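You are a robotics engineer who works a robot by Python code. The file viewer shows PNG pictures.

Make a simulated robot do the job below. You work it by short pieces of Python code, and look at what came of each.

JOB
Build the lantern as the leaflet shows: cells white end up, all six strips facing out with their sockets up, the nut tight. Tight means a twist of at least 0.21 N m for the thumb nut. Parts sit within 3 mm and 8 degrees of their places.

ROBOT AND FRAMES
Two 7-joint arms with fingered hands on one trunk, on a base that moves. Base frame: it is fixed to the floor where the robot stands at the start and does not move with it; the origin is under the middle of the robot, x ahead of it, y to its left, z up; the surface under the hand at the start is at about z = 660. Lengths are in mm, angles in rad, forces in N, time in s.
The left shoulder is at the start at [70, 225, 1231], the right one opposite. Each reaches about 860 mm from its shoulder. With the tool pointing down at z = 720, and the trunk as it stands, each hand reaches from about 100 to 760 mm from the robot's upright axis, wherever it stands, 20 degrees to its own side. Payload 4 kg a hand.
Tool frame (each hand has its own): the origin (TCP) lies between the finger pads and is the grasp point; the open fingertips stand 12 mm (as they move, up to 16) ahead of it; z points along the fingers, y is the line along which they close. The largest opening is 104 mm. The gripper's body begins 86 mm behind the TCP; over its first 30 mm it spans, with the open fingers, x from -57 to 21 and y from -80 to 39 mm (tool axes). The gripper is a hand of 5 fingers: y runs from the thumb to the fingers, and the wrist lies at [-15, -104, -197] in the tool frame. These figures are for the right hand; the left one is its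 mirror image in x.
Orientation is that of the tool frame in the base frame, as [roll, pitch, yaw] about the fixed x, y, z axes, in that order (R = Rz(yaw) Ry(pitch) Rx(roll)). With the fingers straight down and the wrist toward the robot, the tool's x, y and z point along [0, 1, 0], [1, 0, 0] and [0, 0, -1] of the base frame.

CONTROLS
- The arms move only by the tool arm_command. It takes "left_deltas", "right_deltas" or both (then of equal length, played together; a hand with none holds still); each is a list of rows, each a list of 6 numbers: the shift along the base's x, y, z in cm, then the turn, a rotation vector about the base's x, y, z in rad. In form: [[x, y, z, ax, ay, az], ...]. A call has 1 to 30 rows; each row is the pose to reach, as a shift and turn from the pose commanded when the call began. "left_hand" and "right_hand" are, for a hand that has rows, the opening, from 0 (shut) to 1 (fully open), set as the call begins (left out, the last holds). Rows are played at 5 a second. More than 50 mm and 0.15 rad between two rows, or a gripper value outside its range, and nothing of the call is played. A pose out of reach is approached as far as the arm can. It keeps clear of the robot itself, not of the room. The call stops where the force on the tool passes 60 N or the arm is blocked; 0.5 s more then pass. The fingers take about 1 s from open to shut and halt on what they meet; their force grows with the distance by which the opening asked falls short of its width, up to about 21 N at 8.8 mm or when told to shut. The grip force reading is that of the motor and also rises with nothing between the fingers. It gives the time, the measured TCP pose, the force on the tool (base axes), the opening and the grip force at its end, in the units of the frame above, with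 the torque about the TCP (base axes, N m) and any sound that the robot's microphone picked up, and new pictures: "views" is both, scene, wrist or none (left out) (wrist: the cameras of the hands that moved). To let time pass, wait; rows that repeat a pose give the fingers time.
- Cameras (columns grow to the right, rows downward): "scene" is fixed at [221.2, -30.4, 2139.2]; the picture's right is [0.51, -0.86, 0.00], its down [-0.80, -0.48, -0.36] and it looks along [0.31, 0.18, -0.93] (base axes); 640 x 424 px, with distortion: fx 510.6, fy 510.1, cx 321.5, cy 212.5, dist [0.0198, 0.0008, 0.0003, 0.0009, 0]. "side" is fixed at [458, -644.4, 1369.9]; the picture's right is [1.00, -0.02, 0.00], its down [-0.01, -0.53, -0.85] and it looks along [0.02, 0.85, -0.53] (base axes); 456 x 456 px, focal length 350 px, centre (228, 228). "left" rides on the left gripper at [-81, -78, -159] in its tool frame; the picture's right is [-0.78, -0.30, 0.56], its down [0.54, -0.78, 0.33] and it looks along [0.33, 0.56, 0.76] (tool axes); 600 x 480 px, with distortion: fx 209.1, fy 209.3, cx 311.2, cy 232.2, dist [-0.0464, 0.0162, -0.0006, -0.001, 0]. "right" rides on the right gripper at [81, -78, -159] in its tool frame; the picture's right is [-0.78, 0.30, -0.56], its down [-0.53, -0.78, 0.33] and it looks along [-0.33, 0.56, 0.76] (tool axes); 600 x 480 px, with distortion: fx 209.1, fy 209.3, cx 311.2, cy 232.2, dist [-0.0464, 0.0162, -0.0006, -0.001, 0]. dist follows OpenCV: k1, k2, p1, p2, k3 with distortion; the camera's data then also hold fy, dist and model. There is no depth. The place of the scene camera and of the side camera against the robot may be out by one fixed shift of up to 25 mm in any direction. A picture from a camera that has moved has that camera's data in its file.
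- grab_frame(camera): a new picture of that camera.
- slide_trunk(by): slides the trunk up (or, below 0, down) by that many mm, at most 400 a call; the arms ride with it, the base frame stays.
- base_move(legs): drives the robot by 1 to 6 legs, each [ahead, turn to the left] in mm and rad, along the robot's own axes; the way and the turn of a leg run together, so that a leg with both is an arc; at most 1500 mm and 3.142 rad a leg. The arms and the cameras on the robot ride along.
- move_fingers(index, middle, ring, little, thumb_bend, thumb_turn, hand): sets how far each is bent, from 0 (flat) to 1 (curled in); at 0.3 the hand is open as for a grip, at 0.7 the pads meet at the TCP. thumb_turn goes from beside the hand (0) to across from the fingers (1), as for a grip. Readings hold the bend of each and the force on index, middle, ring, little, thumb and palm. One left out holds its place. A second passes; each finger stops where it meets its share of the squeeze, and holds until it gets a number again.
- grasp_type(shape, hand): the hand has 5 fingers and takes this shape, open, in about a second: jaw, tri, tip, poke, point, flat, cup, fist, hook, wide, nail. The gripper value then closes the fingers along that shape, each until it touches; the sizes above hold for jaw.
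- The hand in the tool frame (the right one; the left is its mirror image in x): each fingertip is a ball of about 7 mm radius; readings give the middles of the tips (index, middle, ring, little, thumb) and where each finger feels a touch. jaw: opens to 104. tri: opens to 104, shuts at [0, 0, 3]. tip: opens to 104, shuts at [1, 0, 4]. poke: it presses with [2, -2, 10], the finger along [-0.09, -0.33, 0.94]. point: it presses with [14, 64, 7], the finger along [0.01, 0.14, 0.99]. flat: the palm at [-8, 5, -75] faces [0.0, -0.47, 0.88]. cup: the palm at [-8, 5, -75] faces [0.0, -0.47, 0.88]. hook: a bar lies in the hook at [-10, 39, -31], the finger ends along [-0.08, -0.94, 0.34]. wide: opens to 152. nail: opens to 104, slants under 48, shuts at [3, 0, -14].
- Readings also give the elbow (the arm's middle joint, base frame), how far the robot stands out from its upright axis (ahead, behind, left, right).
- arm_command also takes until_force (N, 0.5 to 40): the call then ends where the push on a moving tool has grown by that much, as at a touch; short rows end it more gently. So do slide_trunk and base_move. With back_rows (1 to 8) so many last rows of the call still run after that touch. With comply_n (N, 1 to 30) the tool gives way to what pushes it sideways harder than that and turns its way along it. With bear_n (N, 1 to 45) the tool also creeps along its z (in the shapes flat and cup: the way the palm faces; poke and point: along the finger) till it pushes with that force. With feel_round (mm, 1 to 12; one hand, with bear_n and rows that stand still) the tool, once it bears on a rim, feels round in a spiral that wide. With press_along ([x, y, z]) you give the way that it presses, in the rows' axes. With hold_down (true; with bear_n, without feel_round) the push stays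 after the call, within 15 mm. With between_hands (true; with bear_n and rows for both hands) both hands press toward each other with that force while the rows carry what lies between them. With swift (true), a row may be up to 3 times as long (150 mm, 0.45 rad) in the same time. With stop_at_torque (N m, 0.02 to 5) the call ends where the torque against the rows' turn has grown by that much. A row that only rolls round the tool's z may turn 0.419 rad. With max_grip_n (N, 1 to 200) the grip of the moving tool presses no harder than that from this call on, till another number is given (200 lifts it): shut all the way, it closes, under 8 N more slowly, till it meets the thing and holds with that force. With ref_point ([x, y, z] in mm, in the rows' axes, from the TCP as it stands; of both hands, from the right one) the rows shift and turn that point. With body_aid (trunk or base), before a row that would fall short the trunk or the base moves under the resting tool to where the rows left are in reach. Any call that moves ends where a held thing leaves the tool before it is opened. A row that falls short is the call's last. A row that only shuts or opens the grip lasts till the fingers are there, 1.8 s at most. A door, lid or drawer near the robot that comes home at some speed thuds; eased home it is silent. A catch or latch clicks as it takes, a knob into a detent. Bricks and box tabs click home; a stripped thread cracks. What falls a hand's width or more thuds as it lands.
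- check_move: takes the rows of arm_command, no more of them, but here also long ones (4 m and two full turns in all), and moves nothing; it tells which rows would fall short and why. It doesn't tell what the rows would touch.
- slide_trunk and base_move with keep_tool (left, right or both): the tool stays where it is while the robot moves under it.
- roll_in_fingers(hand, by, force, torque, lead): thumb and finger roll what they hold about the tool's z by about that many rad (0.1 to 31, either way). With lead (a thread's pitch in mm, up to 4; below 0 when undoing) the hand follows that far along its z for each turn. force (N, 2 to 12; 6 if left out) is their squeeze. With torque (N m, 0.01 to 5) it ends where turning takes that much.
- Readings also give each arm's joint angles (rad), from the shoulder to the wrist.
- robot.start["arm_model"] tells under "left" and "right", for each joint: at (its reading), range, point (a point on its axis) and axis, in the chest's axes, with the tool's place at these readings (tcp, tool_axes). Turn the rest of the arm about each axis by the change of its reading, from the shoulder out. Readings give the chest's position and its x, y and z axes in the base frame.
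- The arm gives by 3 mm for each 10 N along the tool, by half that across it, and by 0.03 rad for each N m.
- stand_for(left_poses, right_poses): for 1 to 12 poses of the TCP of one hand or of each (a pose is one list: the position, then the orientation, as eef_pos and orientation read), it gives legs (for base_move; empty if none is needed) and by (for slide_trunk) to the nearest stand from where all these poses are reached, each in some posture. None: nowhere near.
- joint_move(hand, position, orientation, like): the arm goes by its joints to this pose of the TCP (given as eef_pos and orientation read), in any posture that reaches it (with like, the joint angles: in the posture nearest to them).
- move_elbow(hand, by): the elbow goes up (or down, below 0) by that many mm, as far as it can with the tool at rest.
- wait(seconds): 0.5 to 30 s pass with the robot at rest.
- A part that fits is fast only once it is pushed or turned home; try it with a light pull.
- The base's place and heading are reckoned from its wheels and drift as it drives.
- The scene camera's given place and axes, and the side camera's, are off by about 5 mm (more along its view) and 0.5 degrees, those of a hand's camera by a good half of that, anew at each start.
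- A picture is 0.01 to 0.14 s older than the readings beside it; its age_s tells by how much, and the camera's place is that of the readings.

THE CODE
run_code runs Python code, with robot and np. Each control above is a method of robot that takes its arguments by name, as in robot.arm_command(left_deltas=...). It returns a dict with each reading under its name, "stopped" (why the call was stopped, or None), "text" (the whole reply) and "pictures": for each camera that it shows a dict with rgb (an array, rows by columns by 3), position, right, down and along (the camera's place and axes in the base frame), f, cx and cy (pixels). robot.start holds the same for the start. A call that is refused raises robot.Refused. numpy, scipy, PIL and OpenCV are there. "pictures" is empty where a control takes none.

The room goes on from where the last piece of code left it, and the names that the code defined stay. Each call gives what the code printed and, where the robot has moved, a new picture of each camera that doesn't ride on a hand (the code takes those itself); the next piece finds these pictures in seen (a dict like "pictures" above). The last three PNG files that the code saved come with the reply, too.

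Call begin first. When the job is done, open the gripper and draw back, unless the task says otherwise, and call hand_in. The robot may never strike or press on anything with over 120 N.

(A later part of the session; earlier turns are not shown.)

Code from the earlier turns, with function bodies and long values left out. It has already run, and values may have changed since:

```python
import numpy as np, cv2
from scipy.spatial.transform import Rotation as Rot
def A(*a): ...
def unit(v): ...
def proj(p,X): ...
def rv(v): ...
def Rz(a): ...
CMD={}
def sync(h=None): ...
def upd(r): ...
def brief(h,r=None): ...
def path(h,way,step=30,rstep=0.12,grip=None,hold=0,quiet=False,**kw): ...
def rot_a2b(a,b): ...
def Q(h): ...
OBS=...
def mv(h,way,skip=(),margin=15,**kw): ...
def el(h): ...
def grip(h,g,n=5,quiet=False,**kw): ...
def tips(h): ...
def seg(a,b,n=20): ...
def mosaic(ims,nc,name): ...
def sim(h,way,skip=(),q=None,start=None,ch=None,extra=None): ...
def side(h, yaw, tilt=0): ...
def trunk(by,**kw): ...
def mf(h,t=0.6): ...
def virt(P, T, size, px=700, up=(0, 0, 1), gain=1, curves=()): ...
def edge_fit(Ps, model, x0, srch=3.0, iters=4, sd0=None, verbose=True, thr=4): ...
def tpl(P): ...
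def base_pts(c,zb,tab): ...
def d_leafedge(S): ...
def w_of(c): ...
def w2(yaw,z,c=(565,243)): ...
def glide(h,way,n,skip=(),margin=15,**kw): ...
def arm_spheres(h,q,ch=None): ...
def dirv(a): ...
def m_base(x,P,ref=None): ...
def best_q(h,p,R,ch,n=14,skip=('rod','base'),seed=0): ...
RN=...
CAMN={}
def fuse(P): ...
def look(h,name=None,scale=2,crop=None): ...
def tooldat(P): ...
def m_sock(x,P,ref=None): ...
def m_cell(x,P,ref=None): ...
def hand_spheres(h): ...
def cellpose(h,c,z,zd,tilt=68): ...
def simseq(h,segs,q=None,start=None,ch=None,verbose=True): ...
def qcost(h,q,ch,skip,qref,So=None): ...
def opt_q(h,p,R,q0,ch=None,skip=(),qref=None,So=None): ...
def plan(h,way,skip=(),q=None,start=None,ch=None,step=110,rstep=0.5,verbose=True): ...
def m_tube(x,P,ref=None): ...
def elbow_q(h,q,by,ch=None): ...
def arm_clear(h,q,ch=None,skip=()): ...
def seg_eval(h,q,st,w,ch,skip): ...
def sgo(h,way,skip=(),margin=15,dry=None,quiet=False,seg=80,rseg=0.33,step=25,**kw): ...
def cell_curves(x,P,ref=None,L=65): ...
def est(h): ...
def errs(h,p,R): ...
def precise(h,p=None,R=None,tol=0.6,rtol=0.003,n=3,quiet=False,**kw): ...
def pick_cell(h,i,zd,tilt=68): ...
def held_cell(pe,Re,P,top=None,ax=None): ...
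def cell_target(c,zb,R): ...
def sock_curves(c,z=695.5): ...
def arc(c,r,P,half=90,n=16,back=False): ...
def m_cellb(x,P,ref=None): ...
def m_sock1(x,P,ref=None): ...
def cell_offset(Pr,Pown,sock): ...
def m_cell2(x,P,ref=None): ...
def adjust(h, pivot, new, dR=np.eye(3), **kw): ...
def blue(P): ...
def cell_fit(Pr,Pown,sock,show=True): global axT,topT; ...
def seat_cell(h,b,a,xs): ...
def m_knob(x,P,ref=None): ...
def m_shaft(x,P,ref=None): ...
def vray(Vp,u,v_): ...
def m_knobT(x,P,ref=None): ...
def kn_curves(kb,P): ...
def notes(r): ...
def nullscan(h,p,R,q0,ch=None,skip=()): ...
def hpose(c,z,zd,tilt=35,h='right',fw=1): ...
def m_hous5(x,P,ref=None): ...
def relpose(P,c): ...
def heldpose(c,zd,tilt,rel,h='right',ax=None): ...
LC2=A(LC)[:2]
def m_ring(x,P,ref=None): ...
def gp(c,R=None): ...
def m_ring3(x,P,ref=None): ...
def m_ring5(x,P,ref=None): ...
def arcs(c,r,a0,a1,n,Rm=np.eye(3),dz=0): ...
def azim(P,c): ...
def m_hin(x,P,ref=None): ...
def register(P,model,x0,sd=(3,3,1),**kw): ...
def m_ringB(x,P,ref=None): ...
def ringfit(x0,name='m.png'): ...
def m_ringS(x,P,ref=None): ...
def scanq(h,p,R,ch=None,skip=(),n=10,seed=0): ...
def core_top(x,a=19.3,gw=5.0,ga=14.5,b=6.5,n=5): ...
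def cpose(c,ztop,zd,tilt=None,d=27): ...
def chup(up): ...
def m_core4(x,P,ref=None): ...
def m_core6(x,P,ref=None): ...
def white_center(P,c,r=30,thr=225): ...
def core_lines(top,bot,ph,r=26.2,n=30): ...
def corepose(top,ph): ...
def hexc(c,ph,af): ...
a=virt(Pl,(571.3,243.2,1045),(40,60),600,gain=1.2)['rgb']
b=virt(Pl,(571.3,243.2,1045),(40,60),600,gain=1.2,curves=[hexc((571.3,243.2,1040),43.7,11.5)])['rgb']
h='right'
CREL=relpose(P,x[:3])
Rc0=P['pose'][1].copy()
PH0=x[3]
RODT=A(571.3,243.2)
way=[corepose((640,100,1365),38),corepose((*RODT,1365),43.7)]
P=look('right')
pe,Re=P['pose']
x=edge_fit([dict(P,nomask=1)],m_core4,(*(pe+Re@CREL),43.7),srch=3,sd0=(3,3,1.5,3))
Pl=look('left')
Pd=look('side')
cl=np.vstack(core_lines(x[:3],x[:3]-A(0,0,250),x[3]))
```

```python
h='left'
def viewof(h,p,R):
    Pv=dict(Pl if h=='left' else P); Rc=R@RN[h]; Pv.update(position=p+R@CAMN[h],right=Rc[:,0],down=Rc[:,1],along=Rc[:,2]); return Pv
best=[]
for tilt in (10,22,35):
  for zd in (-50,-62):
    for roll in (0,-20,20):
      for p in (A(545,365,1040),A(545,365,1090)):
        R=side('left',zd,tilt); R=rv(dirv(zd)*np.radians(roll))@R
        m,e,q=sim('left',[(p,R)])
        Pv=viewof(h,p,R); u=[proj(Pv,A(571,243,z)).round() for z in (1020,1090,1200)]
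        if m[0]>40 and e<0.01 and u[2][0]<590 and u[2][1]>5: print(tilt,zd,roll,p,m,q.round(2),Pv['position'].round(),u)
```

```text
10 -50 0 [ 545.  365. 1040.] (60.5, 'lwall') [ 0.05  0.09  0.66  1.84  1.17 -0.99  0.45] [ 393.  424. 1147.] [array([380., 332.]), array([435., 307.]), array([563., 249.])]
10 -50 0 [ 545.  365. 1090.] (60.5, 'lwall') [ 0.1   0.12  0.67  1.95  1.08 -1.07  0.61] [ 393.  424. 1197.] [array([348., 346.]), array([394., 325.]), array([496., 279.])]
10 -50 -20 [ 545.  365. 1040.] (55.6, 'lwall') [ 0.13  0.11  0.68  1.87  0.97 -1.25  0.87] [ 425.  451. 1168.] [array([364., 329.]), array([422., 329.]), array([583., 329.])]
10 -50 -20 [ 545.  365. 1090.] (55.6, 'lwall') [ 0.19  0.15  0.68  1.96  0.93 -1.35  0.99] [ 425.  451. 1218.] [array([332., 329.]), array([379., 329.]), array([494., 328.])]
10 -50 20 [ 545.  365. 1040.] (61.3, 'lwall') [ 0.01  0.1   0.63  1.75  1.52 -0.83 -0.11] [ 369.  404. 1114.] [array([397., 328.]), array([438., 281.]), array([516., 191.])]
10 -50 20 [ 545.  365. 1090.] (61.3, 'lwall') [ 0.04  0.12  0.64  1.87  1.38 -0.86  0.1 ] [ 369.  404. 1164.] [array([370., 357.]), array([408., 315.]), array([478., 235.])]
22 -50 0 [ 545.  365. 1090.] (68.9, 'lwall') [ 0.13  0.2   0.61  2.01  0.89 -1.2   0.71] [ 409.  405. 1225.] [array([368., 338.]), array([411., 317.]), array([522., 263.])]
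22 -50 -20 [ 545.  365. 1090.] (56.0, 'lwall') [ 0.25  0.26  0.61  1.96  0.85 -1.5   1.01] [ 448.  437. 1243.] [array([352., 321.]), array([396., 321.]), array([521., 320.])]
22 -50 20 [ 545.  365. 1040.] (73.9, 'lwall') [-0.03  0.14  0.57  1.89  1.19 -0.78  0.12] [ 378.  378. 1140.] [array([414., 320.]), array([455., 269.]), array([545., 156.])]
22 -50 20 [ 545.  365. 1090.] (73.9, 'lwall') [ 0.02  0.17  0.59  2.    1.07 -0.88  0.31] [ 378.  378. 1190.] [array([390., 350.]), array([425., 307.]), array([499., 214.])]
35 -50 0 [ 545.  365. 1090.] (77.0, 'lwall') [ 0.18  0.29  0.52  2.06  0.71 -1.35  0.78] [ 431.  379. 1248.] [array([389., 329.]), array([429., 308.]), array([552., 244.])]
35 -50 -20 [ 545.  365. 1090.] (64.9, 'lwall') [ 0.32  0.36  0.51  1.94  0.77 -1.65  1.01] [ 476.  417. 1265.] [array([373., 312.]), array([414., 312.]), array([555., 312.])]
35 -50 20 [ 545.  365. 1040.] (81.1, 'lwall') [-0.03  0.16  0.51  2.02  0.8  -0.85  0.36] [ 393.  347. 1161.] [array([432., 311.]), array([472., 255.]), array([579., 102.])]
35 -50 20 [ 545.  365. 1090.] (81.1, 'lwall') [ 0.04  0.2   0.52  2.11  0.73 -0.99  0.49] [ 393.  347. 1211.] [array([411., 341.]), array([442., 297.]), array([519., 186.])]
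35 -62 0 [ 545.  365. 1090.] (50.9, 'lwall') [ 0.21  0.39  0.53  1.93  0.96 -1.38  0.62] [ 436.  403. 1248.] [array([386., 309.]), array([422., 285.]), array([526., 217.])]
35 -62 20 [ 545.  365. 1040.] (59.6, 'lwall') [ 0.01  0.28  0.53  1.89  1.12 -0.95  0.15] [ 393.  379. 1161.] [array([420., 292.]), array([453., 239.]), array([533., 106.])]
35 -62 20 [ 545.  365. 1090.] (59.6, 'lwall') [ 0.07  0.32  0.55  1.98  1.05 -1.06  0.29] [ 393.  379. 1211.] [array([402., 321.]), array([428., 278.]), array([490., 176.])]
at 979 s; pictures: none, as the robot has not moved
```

```python
R=rv(dirv(-52)*np.radians(20))@side('left',-52,18)
sgo('left',[(A(545,365,1050),R)])
h='right'; p0,R0=CMD[h]
path(h,[(p0+A(0,0,-14),R0)],step=5,hold=3)
def core_meas(x0,name='m.png',show=True):
    global P,Pl,Pd
    P=look('right'); pe,Re=P['pose']
    x=edge_fit([dict(P,nomask=1)],m_core4,(*(pe+Re@CREL),x0),srch=3,sd0=(3,3,1.5,3))
    Pl=look('left'); Pd=look('side')
    return x
x=core_meas(44)
cl=np.vstack(core_lines(x[:3],x[:3]-A(0,0,250),x[3]))
mosaic([virt(p,(*RODT,1130),(120,240),500,gain=1.3,curves=[cl,seg((*RODT,1000),(*RODT,1091.5))])['rgb'] for p in (Pl,Pd)],2,'m.png')
print(azim(Pl,RODT),azim(Pd,RODT))
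```

```text
L t=982 p [544.0, 363.6, 1050.9] F [0.3, -0.1, 0.5] T [0.0, 0.02, 0.0] gap 40.2 grip 0.1 ff [0.0, 0.0, 0.0, 0.0, 0.0, 0.0]  
  q [-0.051  0.216  0.545  1.855  1.358 -0.75   0.084] elbow [70.3, 306.1, 971.3] out [627.0, 270.0, 502.0, 308.0] chest z 1293.1 clear (np.float64(64.03365654746342), 'lwall')
R t=983 p [574.1, 240.5, 1326.9] F [-0.5, -0.1, -6.8] T [-0.05, 0.0, -0.02] gap 35.2 grip 17.6 ff [8.8, 10.1, 0.1, 0.0, 30.3, 0.0]  
fit [ 569.72  242.77 1350.96   44.27] n 173 med px 0.24
143.18296403046386 -97.1929755978446
at 983 s; pictures: scene, side, m.png
```

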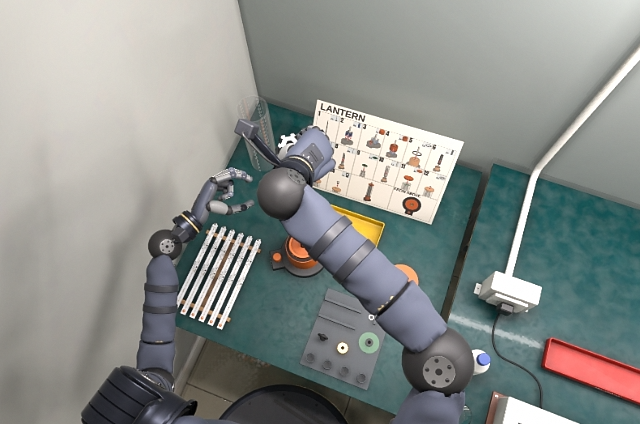

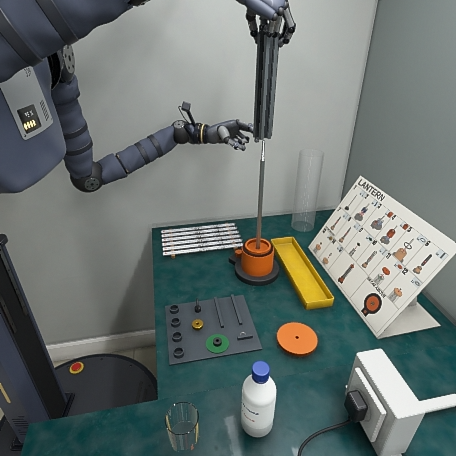

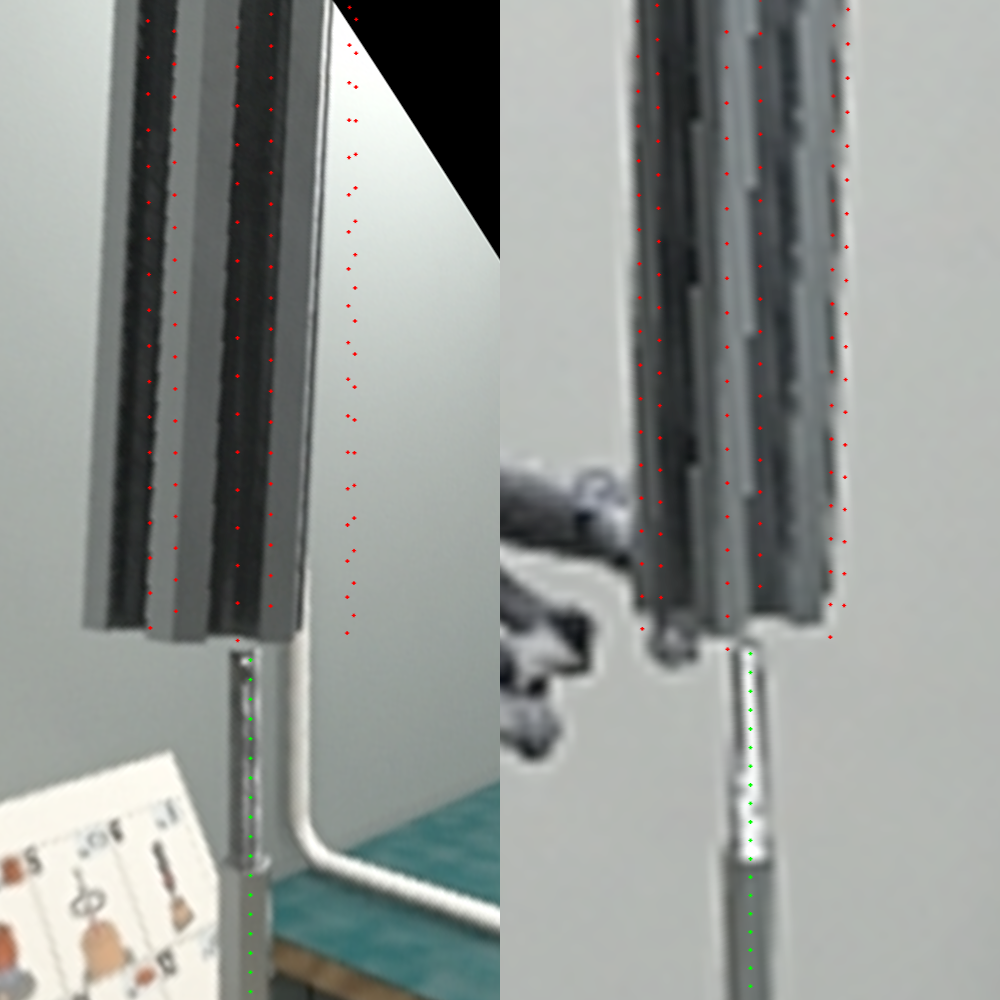

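```python
def m_rodt(x,P,ref=None):
    a=azim(P,RODT); t=dirv(a+90); c=A(x[0],x[1],0)
    w=max(abs(dirv(43.7+30+60*k)@t) for k in range(6))*x[2]/2/np.cos(np.pi/6)
    return [np.linspace(c+s*w*t+A(0,0,960),c+s*w*t+A(0,0,1035),14) for s in (1,-1)]
def m_coreL(x,P,ref=None):
    # x: bottom xy, lean xy per 250, corner radius ; uses ZB (bottom z) and CPHN
    a=azim(P,RODT); t=dirv(a+90); out=[]
    for s in (1,-1):
        k=np.argmax([s*dirv(CPHN+30+60*k)@t for k in range(6)]); o=dirv(CPHN+30+60*k)*x[4]
        f=np.linspace(0.03,0.55 if P['h']=='left' else 0.7,24)[:,None]
        out.append(A(x[0],x[1],ZB)+o+f*A(x[2],x[3],250))
    return out
def core_fit(b0,lean0,srch=3):
    global ZB,CPHN,Pls,Pds
    x=core_meas(CPHN); ZB=x[2]-250; CPHN=x[3]
    Pls=[]
    for p in (Pl,Pd):
        r=edge_fit([dict(p,nomask=1)],m_rodt,(*RODT,11.3),sd0=(3,3,0.5),srch=2.5,verbose=False)
        q=dict(p,nomask=1); q['position']=p['position']+A(*(RODT-r[:2]),0); Pls.append(q)
    y=edge_fit(Pls,m_coreL,(*b0,*lean0,27),sd0=(5,5,8,8,1),srch=srch)
    print('bottom off',(y[:2]-RODT).round(2),'top off (lines)',(y[:2]+y[2:4]-RODT).round(2),'top off (hand cam)',(x[:2]-RODT).round(2),'zb %.1f ph %.1f'%(ZB,CPHN))
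    mosaic([virt(p,(*RODT,ZB+20),(110,180),560,gain=1.3,curves=m_coreL(y,p)+m_rodt((*RODT,11.3),p))['rgb'] for p in Pls],2,'m.png')
    return x,y
CPHN=44.3
x,y=core_fit((569.3,260),(0.4,-17))
```

```text
fit [ 569.77  242.78 1350.92   44.21] n 175 med px 0.24
fit [569.46 258.22   1.13 -16.67  26.7 ] n 96 med px 0.01
bottom off [-1.84 15.02] top off (lines) [-0.71 -1.65] top off (hand cam) [-1.53 -0.42] zb 1100.9 ph 44.2
at 983 s; pictures: m.png
```

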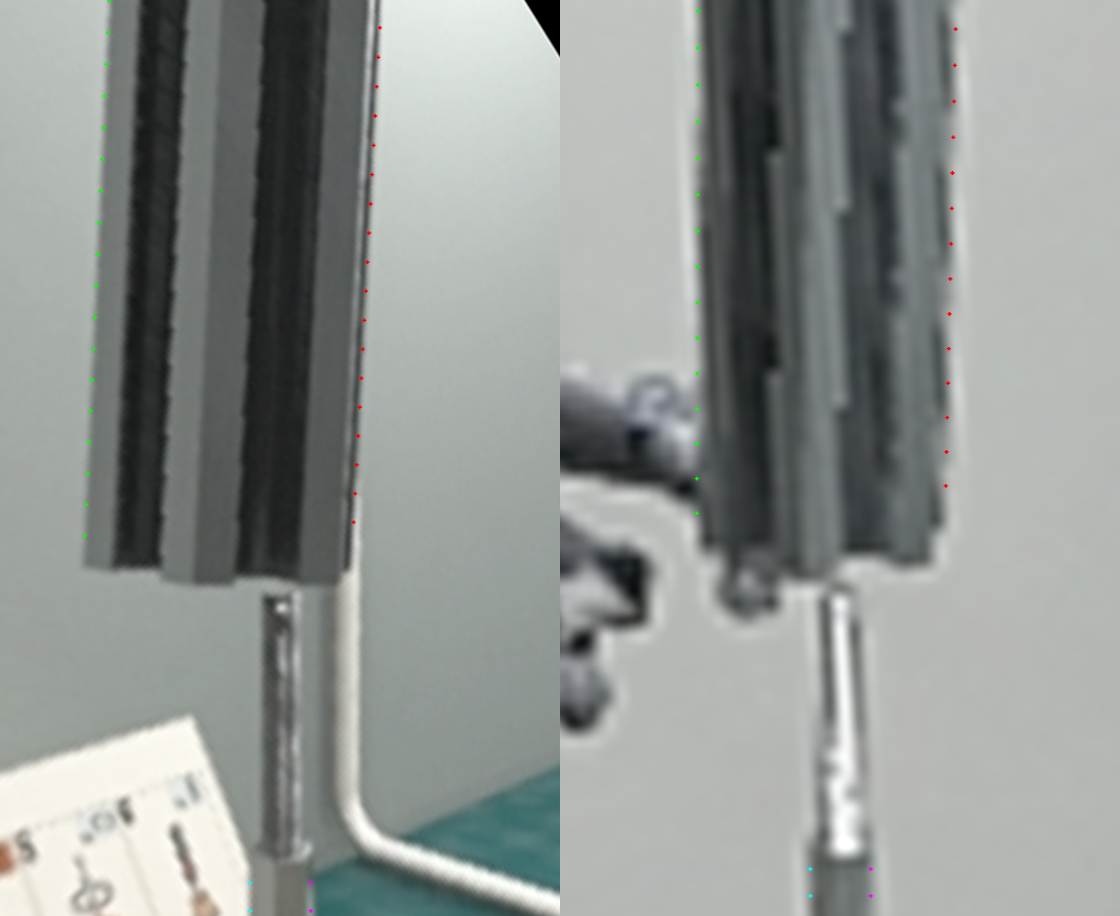

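```python
h='right'
def core_plumb(x,y,dz=0,gain=1.0):
    top=A(*(0.5*(y[:2]+y[2:4])+0.5*x[:2]),x[2]); bot=A(y[0],y[1],x[2]-250)
    dR=rot_a2b(unit(top-bot),A(0,0,1)); dR=rv(Rot.from_matrix(dR).as_rotvec()*gain)
    adjust(h,top,A(*RODT,x[2]+dz),dR)
p0,R0=CMD[h]; path(h,[(p0+A(0,0,3),R0)],quiet=True); x[2]+=3
core_plumb(x,y); upd(robot.wait(seconds=0.6))
x,y=core_fit(RODT,(0,0),srch=4)
```

```text
fit [ 569.39  243.44 1353.68   44.39] n 177 med px 0.04
fit [570.49 248.32  -0.1   -6.59  26.83] n 96 med px 0.02
bottom off [-0.81  5.12] top off (lines) [-0.91 -1.47] top off (hand cam) [-1.91  0.24] zb 1103.7 ph 44.4
at 986 s; pictures: scene, side, m.png
```

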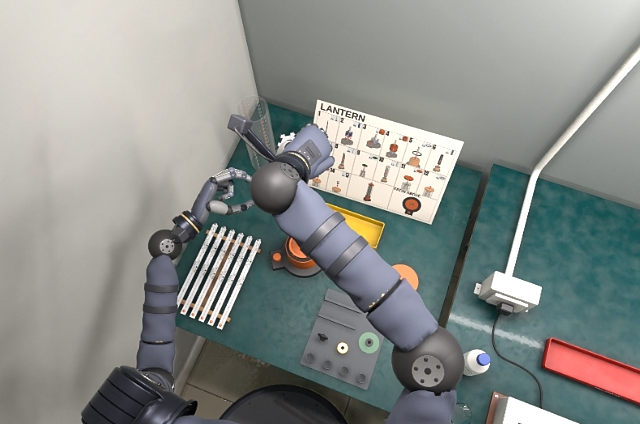

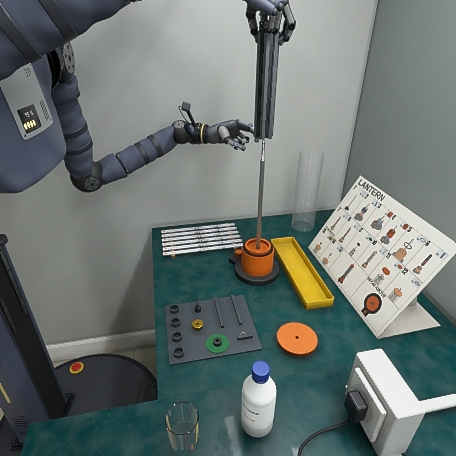

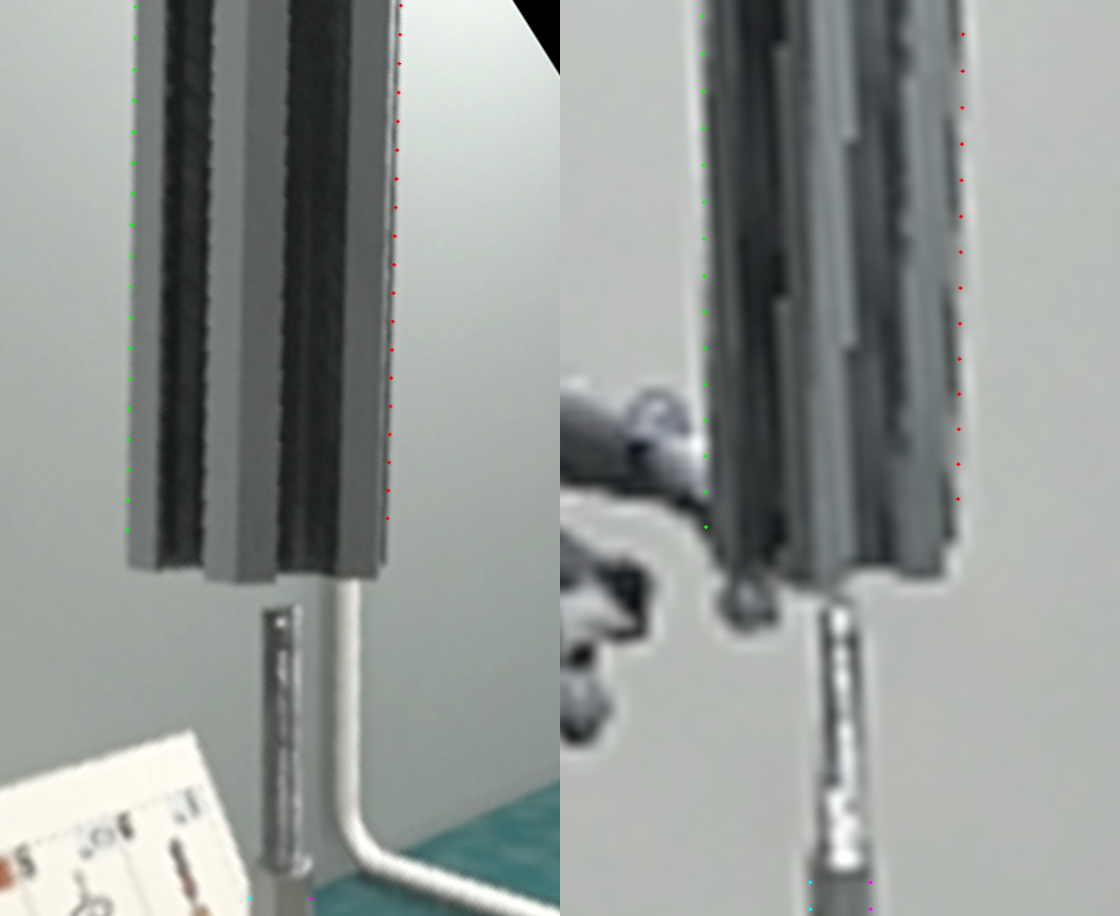

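```python
core_plumb(x,y,dz=-3,gain=1.2); upd(robot.wait(seconds=0.6))
x,y=core_fit(RODT+A(0,1),(0,-1),srch=3); brief('right')
```

```text
fit [ 571.42  243.29 1350.75   44.17] n 175 med px 0.00
fit [572.49 241.75   0.63   7.52  26.5 ] n 72 med px 0.22
bottom off [ 1.19 -1.45] top off (lines) [1.82 6.07] top off (hand cam) [0.12 0.09] zb 1100.7 ph 44.2
R t=987 p [575.6, 239.5, 1326.9] F [0.6, 0.1, -6.4] T [-0.01, -0.04, 0.0] gap 35.2 grip 18.5 ff [8.8, 9.2, 0.0, 0.0, 28.7, 0.0]
at 987 s; pictures: scene, side, m.png
```

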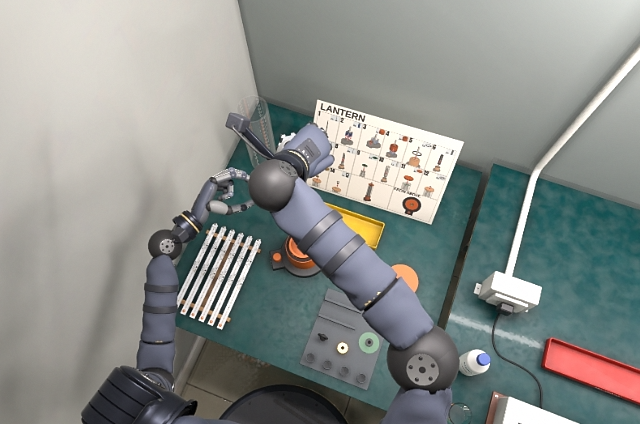

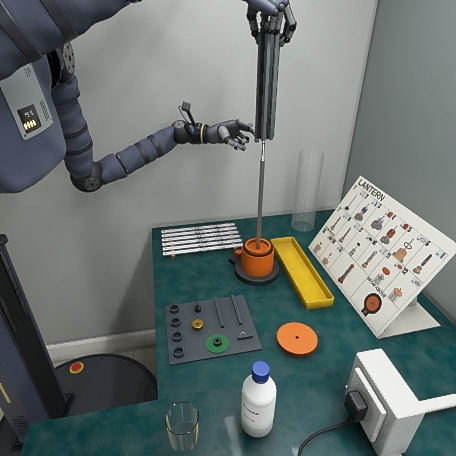

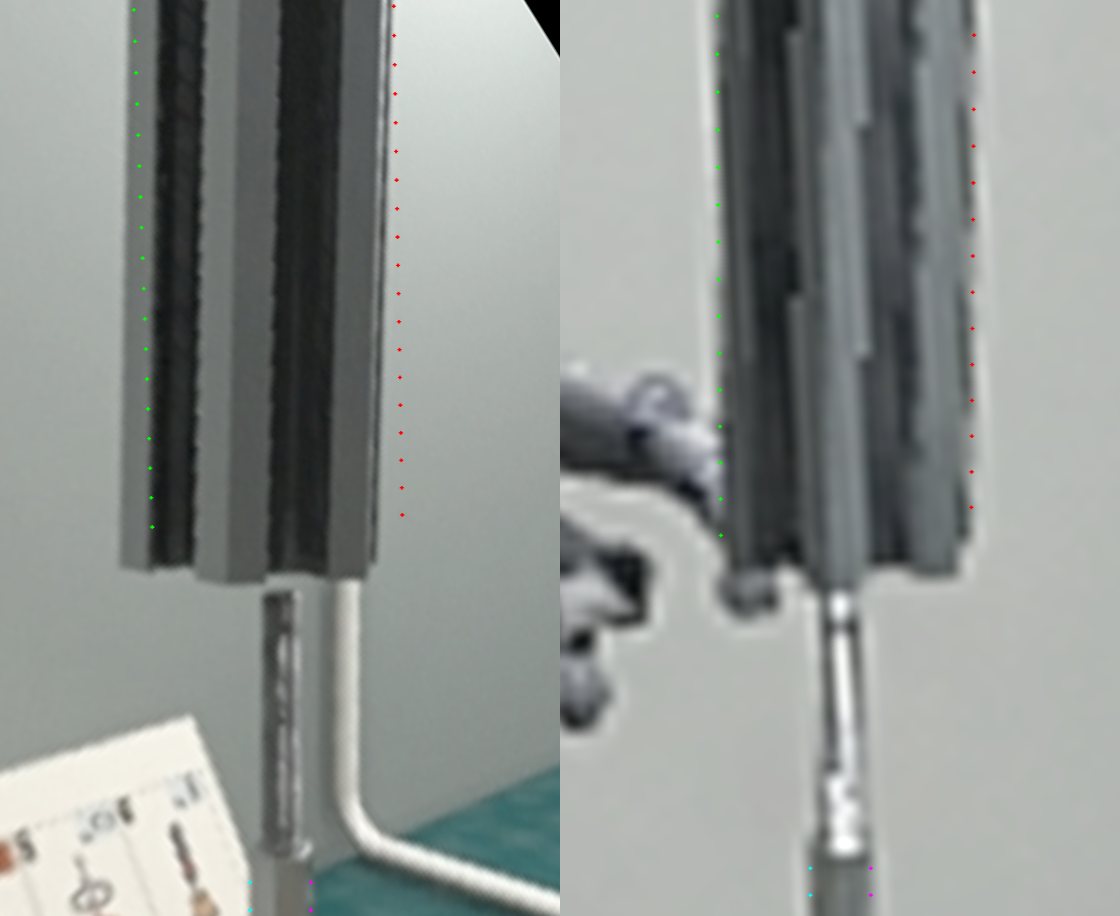

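```python
for i in range(3):
    x,y=core_fit(RODT+A(2,6),(-2,-6),srch=3); upd(robot.wait(seconds=0.7))
```

```text
fit [ 571.5   243.26 1350.58   44.11] n 175 med px 0.03
fit [573.25 248.38  -0.95  -6.3   26.78] n 96 med px 0.01
bottom off [1.95 5.18] top off (lines) [ 1.01 -1.12] top off (hand cam) [0.2  0.06] zb 1100.6 ph 44.1
fit [ 571.63  243.46 1350.66   44.32] n 172 med px 0.01
fit [572.93 247.62  -0.46  -3.35  26.75] n 72 med px 0.01
bottom off [1.63 4.42] top off (lines) [1.17 1.06] top off (hand cam) [0.33 0.26] zb 1100.7 ph 44.3
fit [ 571.62  243.23 1350.58   44.28] n 173 med px 0.02
fit [572.84 246.58  -0.67  -4.55  26.8 ] n 96 med px 0.01
bottom off [1.54 3.38] top off (lines) [ 0.87 -1.17] top off (hand cam) [0.32 0.03] zb 1100.6 ph 44.3
at 989 s; pictures: scene, side, m.png
```

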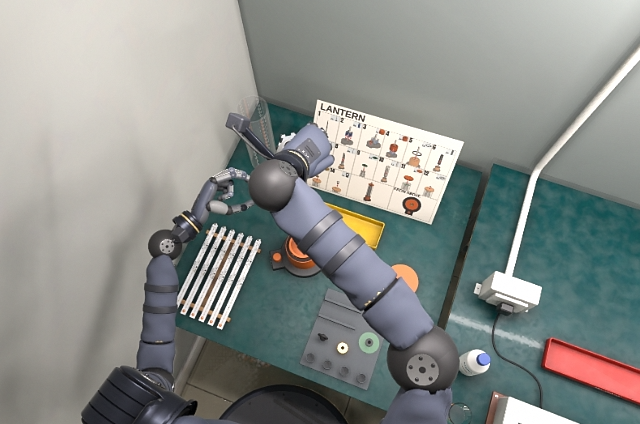

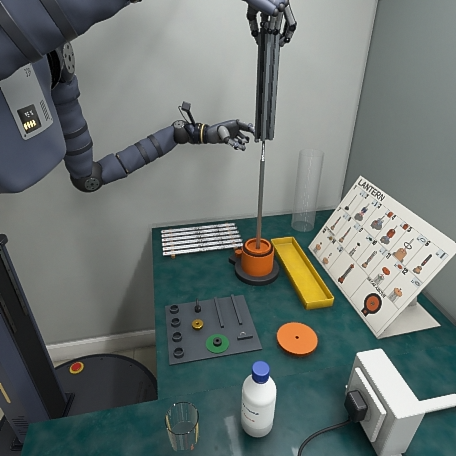

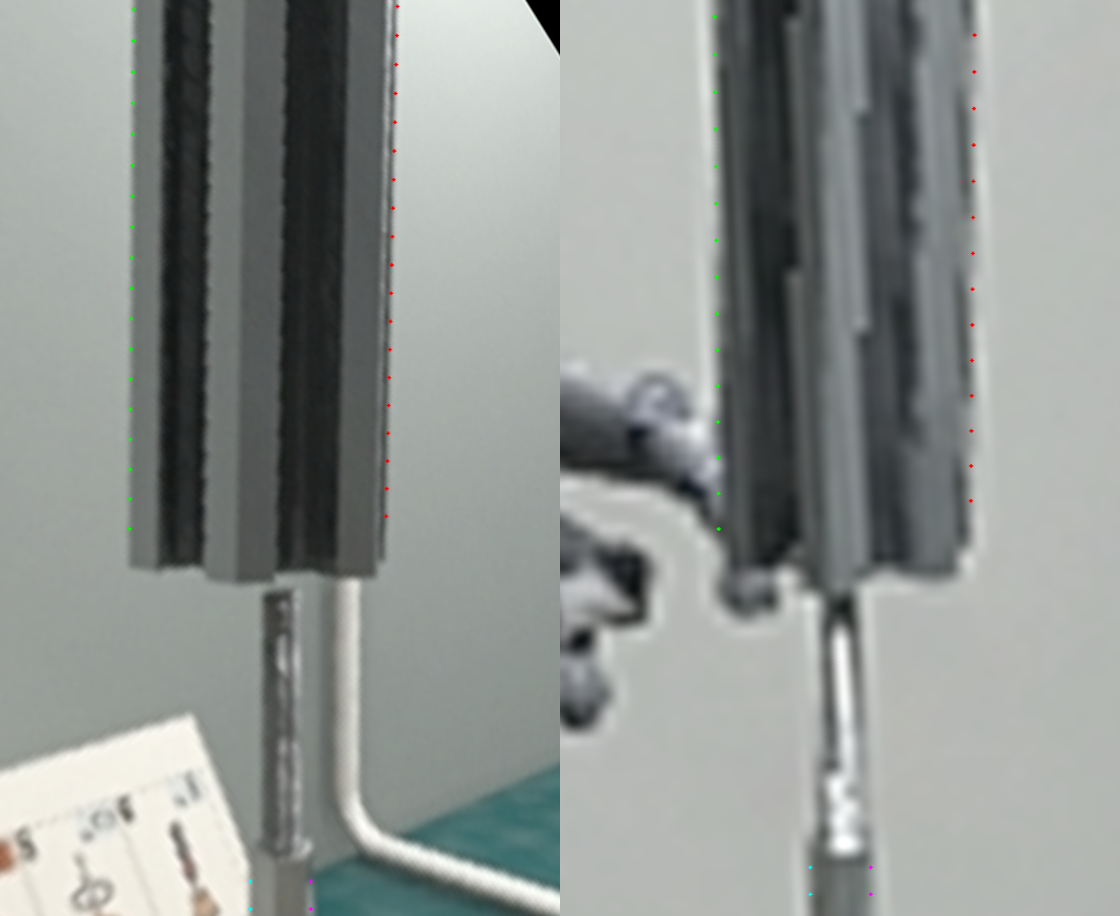

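```python
h='right'
upd(robot.wait(seconds=3))
x,y=core_fit(y[:2]-A(0,1),y[2:4]+A(0,1),srch=3)
d=RODT-y[:2]
p0,R0=CMD[h]; path(h,[(p0+A(d[0],d[1],0),R0)],step=1,hold=4,quiet=True)
x,y=core_fit(RODT,y[2:4],srch=3)
```

```text
fit [ 571.5   243.36 1350.81   44.27] n 172 med px 0.04
fit [572.65 246.31  -0.29  -4.46  26.8 ] n 96 med px 0.02
bottom off [1.35 3.11] top off (lines) [ 1.05 -1.35] top off (hand cam) [0.2  0.16] zb 1100.8 ph 44.3
fit [ 570.5   239.96 1351.48   44.24] n 174 med px 0.03
fit [571.55 242.74   0.22  -4.68  26.85] n 96 med px 0.02
bottom off [ 0.25 -0.46] top off (lines) [ 0.48 -5.14] top off (hand cam) [-0.8  -3.24] zb 1101.5 ph 44.2
at 994 s; pictures: scene, side, m.png
```

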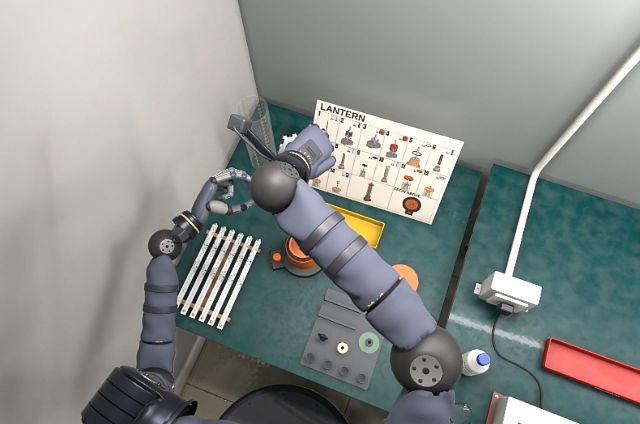

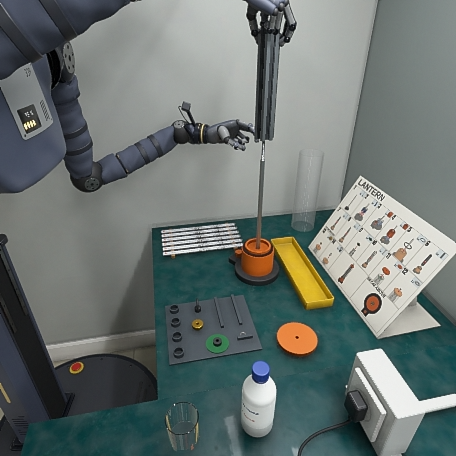

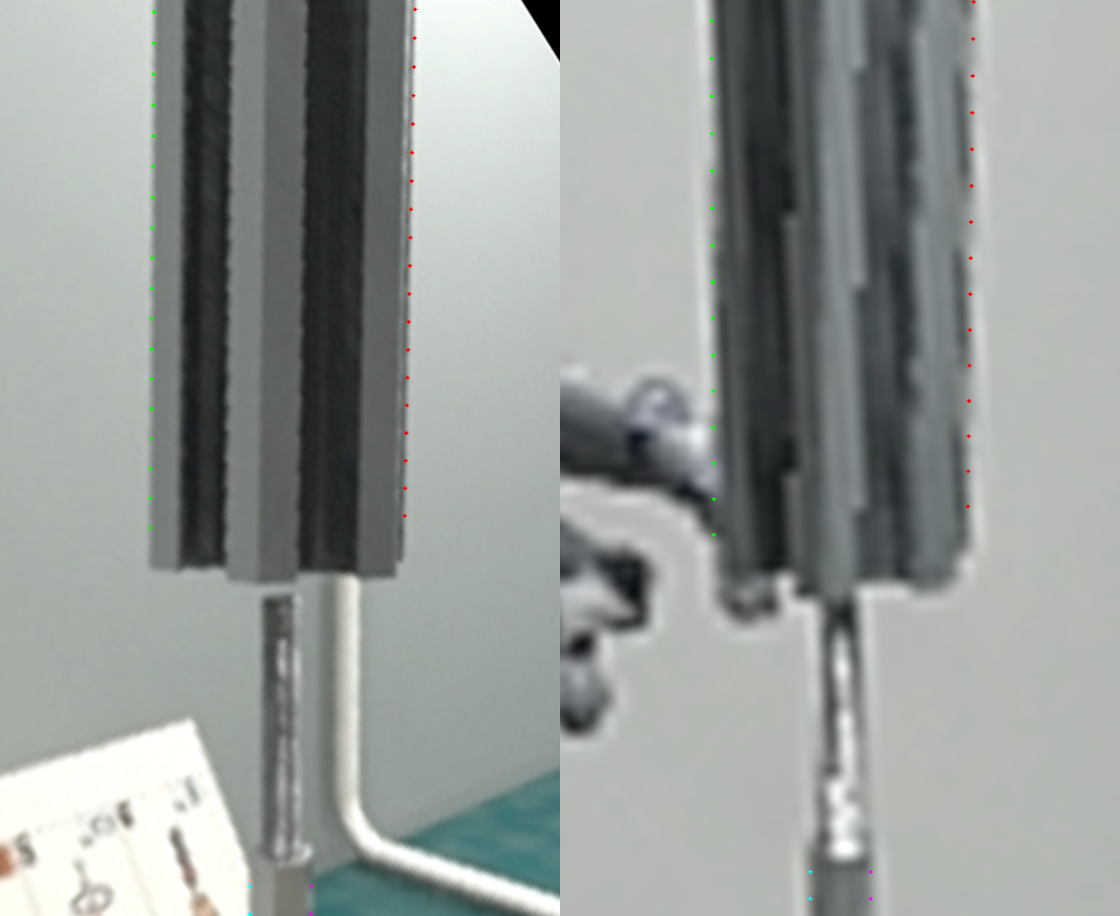

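```python
h='right'
p0,R0=CMD[h]
r=mv(h,[(p0+A(0,0,-20),R0),(p0+A(0,0.5,-54),R0)],until_force=2,step=3,hold=2); print(r['stopped'])
def m_rodt(x,P,ref=None):
    a=azim(P,RODT); t=dirv(a+90); c=A(x[0],x[1],0)
    w=max(abs(dirv(43.7+30+60*k)@t) for k in range(6))*x[2]/2/np.cos(np.pi/6)
    return [np.linspace(c+s*w*t+A(0,0,min(960,ZB-90)),c+s*w*t+A(0,0,min(1035,ZB-22)),14) for s in (1,-1)]
x,y=core_fit(RODT,y[2:4],srch=3)
```

```text
R t=998 p [574.3, 236.6, 1271.4] F [-0.3, 0.7, -6.1] T [-0.05, -0.02, -0.01] gap 35.3 grip 18.2 ff [7.7, 9.6, 0.1, 0.1, 31.2, 0.1]  
None
fit [ 568.72  240.08 1295.49   45.09] n 178 med px 0.20
fit [572.54 245.51  -3.37  -7.29  26.87] n 96 med px 0.02
bottom off [1.24 2.31] top off (lines) [-2.13 -4.98] top off (hand cam) [-2.58 -3.12] zb 1045.5 ph 45.1
at 998 s; pictures: scene, side, m.png
```

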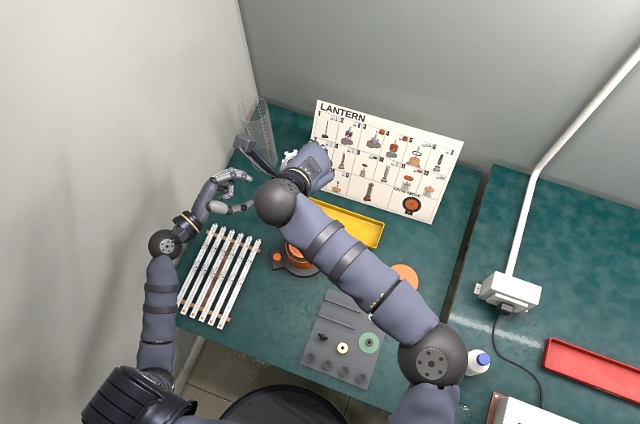

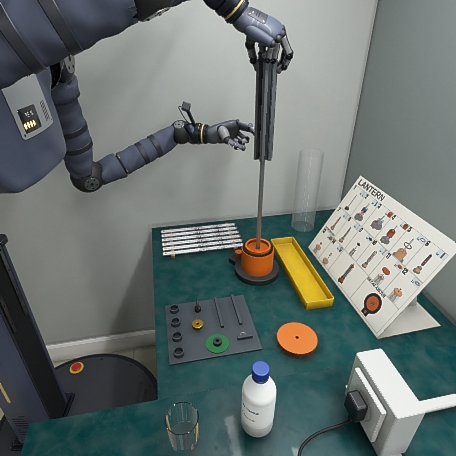

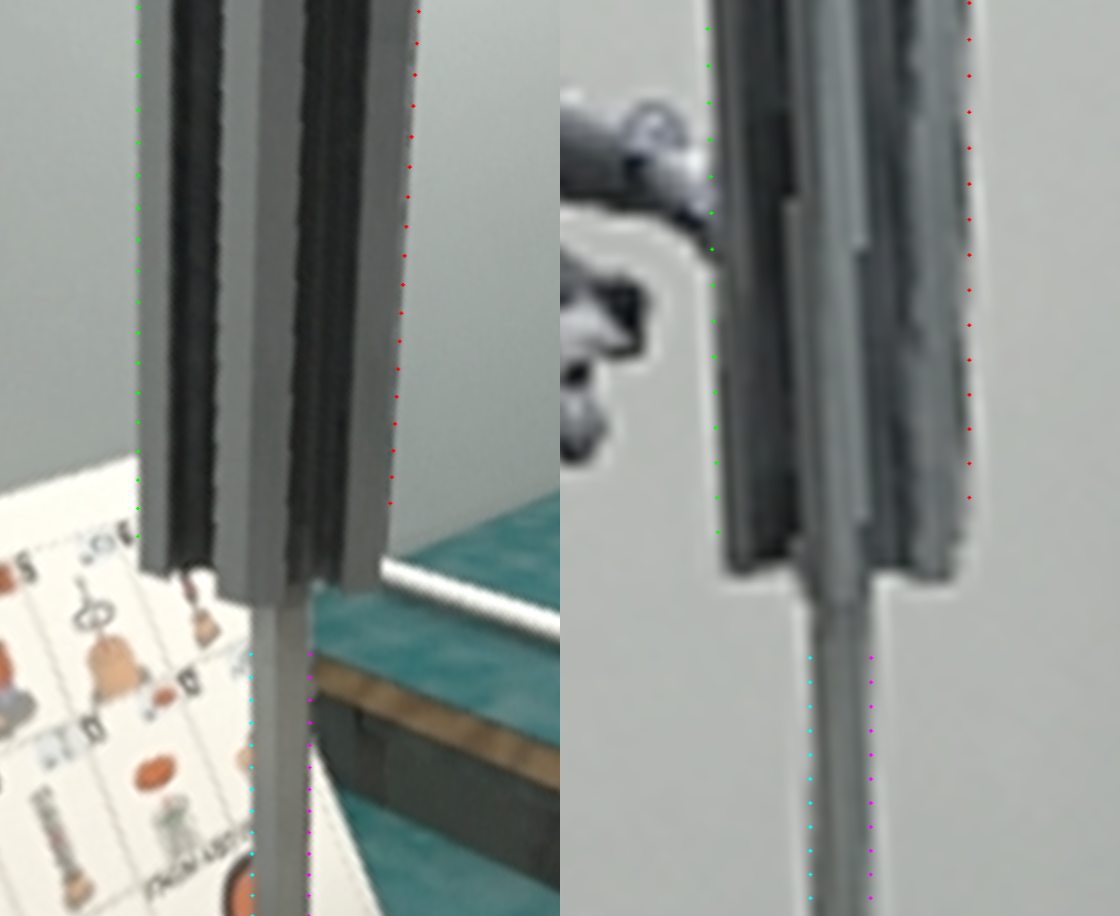

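```python
h='right'
top=A(*x[:3]); bot=A(y[0],y[1],x[2]-250)
dR=rot_a2b(unit(top-bot),A(0,0,1)); dR=rv(Rot.from_matrix(dR).as_rotvec()*0.7)
adjust(h,top,top+A(0.8,0,0),Rz(-1.0)@dR); upd(robot.wait(seconds=1.5))
x,y=core_fit(RODT+A(0.5,1),y[2:4]*0.6,srch=3); brief(h)
```

```text
fit [ 570.01  238.79 1295.42   43.73] n 178 med px 0.21
fit [569.4  245.31   0.81  -7.85  26.86] n 96 med px 0.03
bottom off [-1.9   2.11] top off (lines) [-1.09 -5.74] top off (hand cam) [-1.29 -4.41] zb 1045.4 ph 43.7
R t=1001 p [574.7, 235.9, 1271.7] F [0.8, -0.2, -6.6] T [-0.05, -0.02, 0.02] gap 35.2 grip 18.7 ff [8.4, 9.9, 0.0, 0.0, 32.8, 0.0]
at 1001 s; pictures: scene, side, m.png
```

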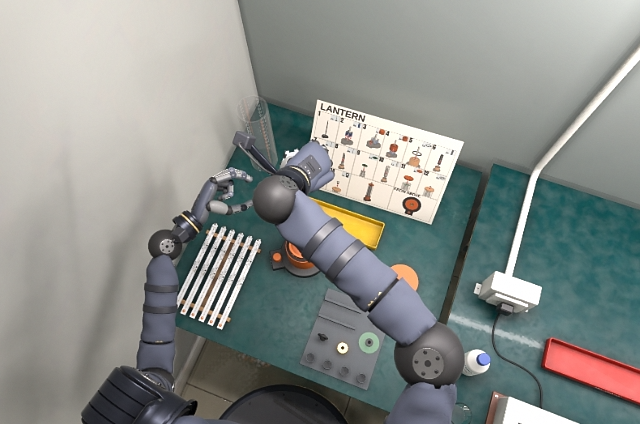

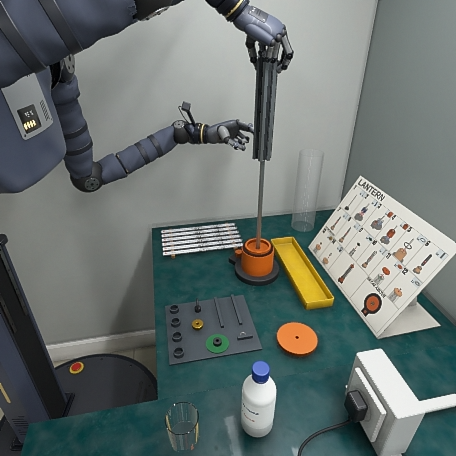

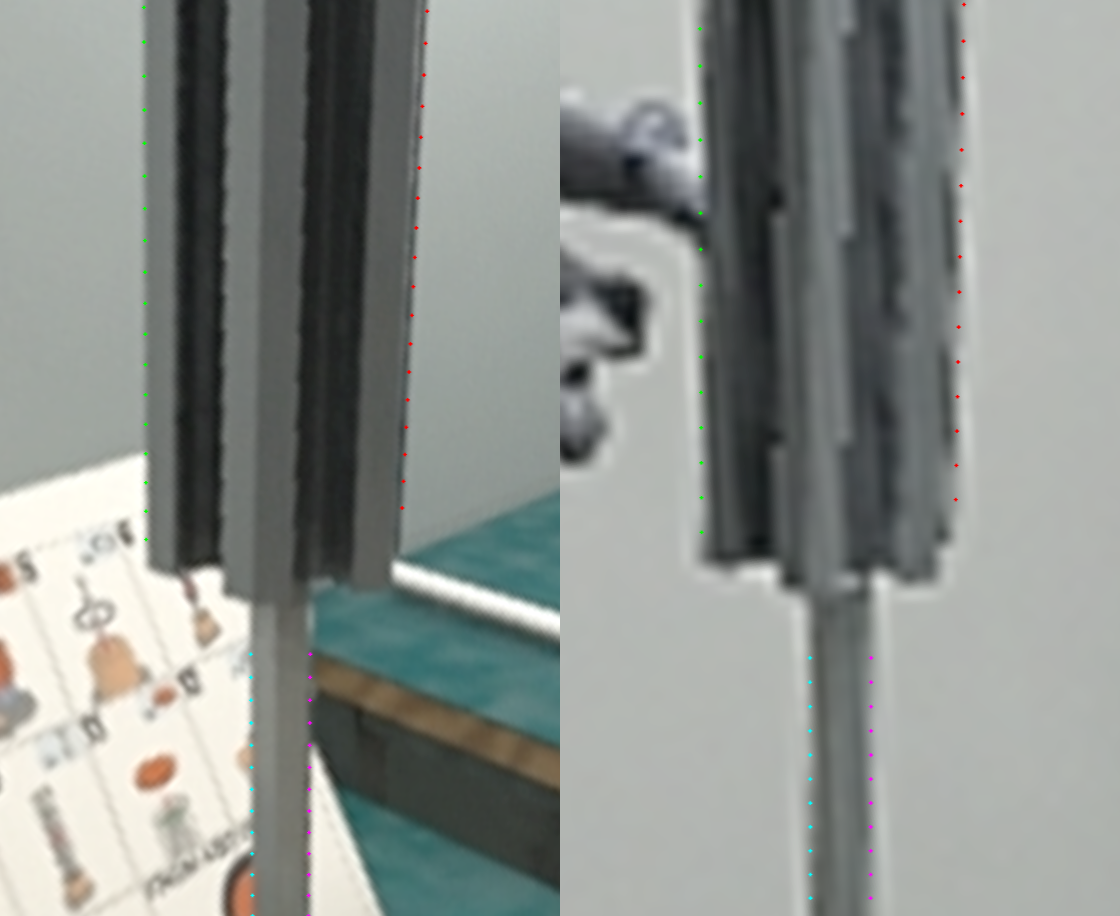

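```python
h='right'
p0,R0=CMD[h]; path(h,[(p0+A(1.7,-2.3,0),R0)],step=1,hold=6,quiet=True)
x,y=core_fit(RODT,y[2:4],srch=3); brief(h)
if np.linalg.norm(y[:2]-RODT)<1.2:
    p0,R0=CMD[h]
    r=mv(h,[(p0+A(0,0,-14),R0)],until_force=2.5,step=1,hold=2); print(r['stopped'],mf(h))
    x,y=core_fit(y[:2],y[2:4],srch=3)
```

```text
fit [ 572.63  235.98 1296.1    43.6 ] n 178 med px 0.21
fit [571.25 244.62   0.71  -9.58  26.84] n 96 med px 0.01
bottom off [-0.05  1.42] top off (lines) [ 0.67 -8.16] top off (hand cam) [ 1.33 -7.22] zb 1046.1 ph 43.6
R t=1003 p [577.9, 232.9, 1272.7] F [-0.1, 0.7, -6.0] T [-0.04, -0.09, 0.03] gap 35.2 grip 18.0 ff [8.4, 9.7, 0.0, 0.1, 32.5, 0.1]
at 1003 s; pictures: scene, side, m.png
```

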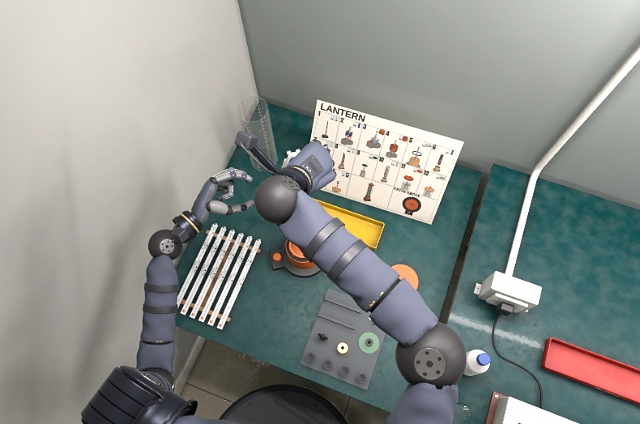

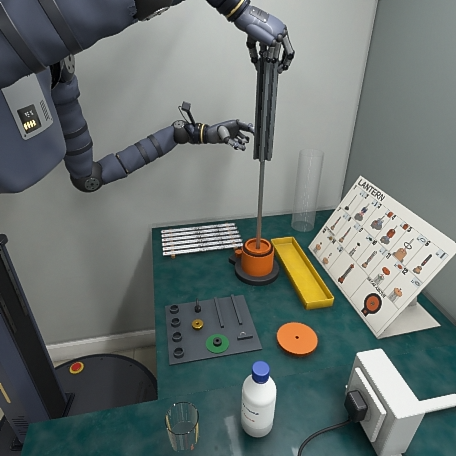

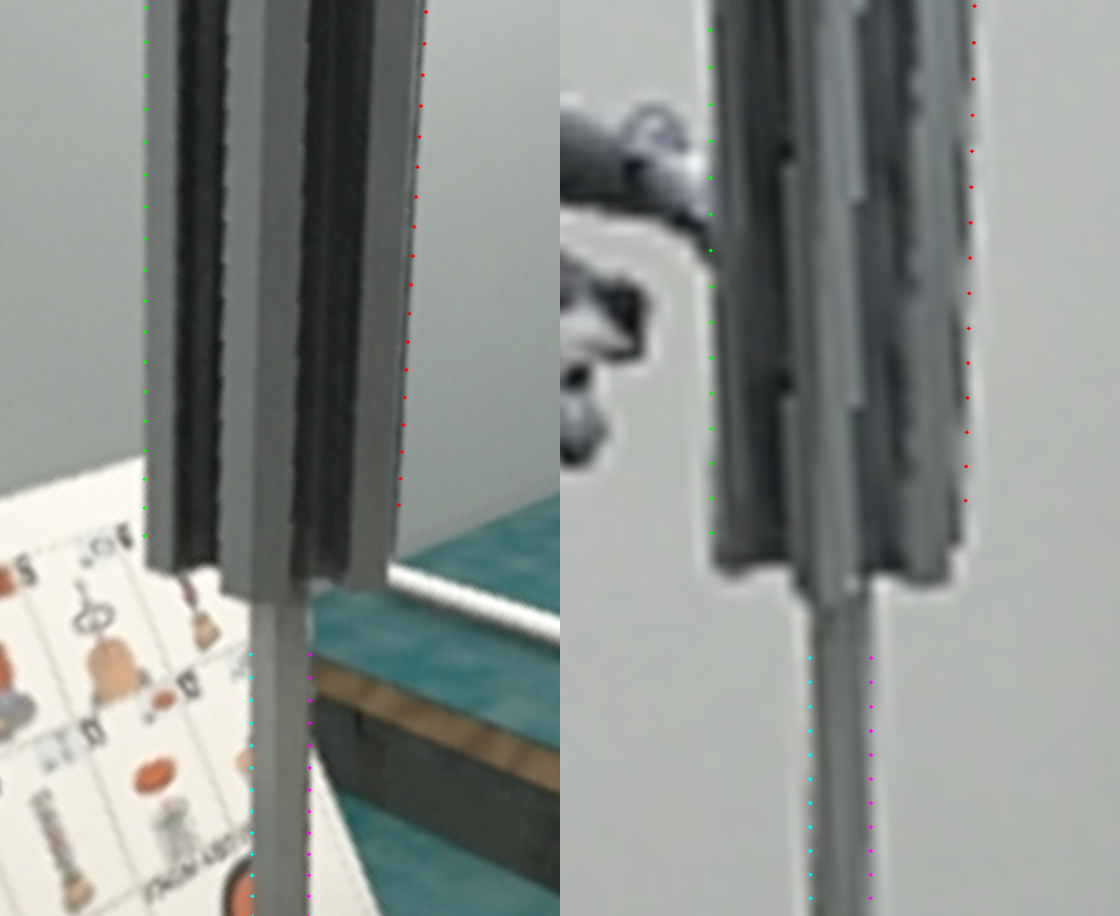

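```python
h='right'
p0,R0=CMD[h]
r=mv(h,[(p0+A(0,-1.0,-1),R0),(p0+A(0,-1.0,-15),R0)],until_force=2.5,step=1,hold=2); print(r['stopped'],mf(h))
x,y=core_fit(RODT,y[2:4],srch=3)
```

```text
R t=1006 p [577.4, 232.2, 1258.2] F [-0.2, -0.4, -5.9] T [-0.04, -0.03, 0.0] gap 35.2 grip 17.7 ff [8.2, 9.7, 0.0, 0.0, 33.3, 0.0]  
None [-0.12 -0.17 -6.33]
fit [ 572.42  235.33 1281.19   43.64] n 176 med px 0.21
fit [571.23 243.59   1.    -9.63  26.81] n 96 med px 0.03
bottom off [-0.07  0.39] top off (lines) [ 0.93 -9.24] top off (hand cam) [ 1.12 -7.87] zb 1031.2 ph 43.6
at 1007 s; pictures: scene, side, m.png
```

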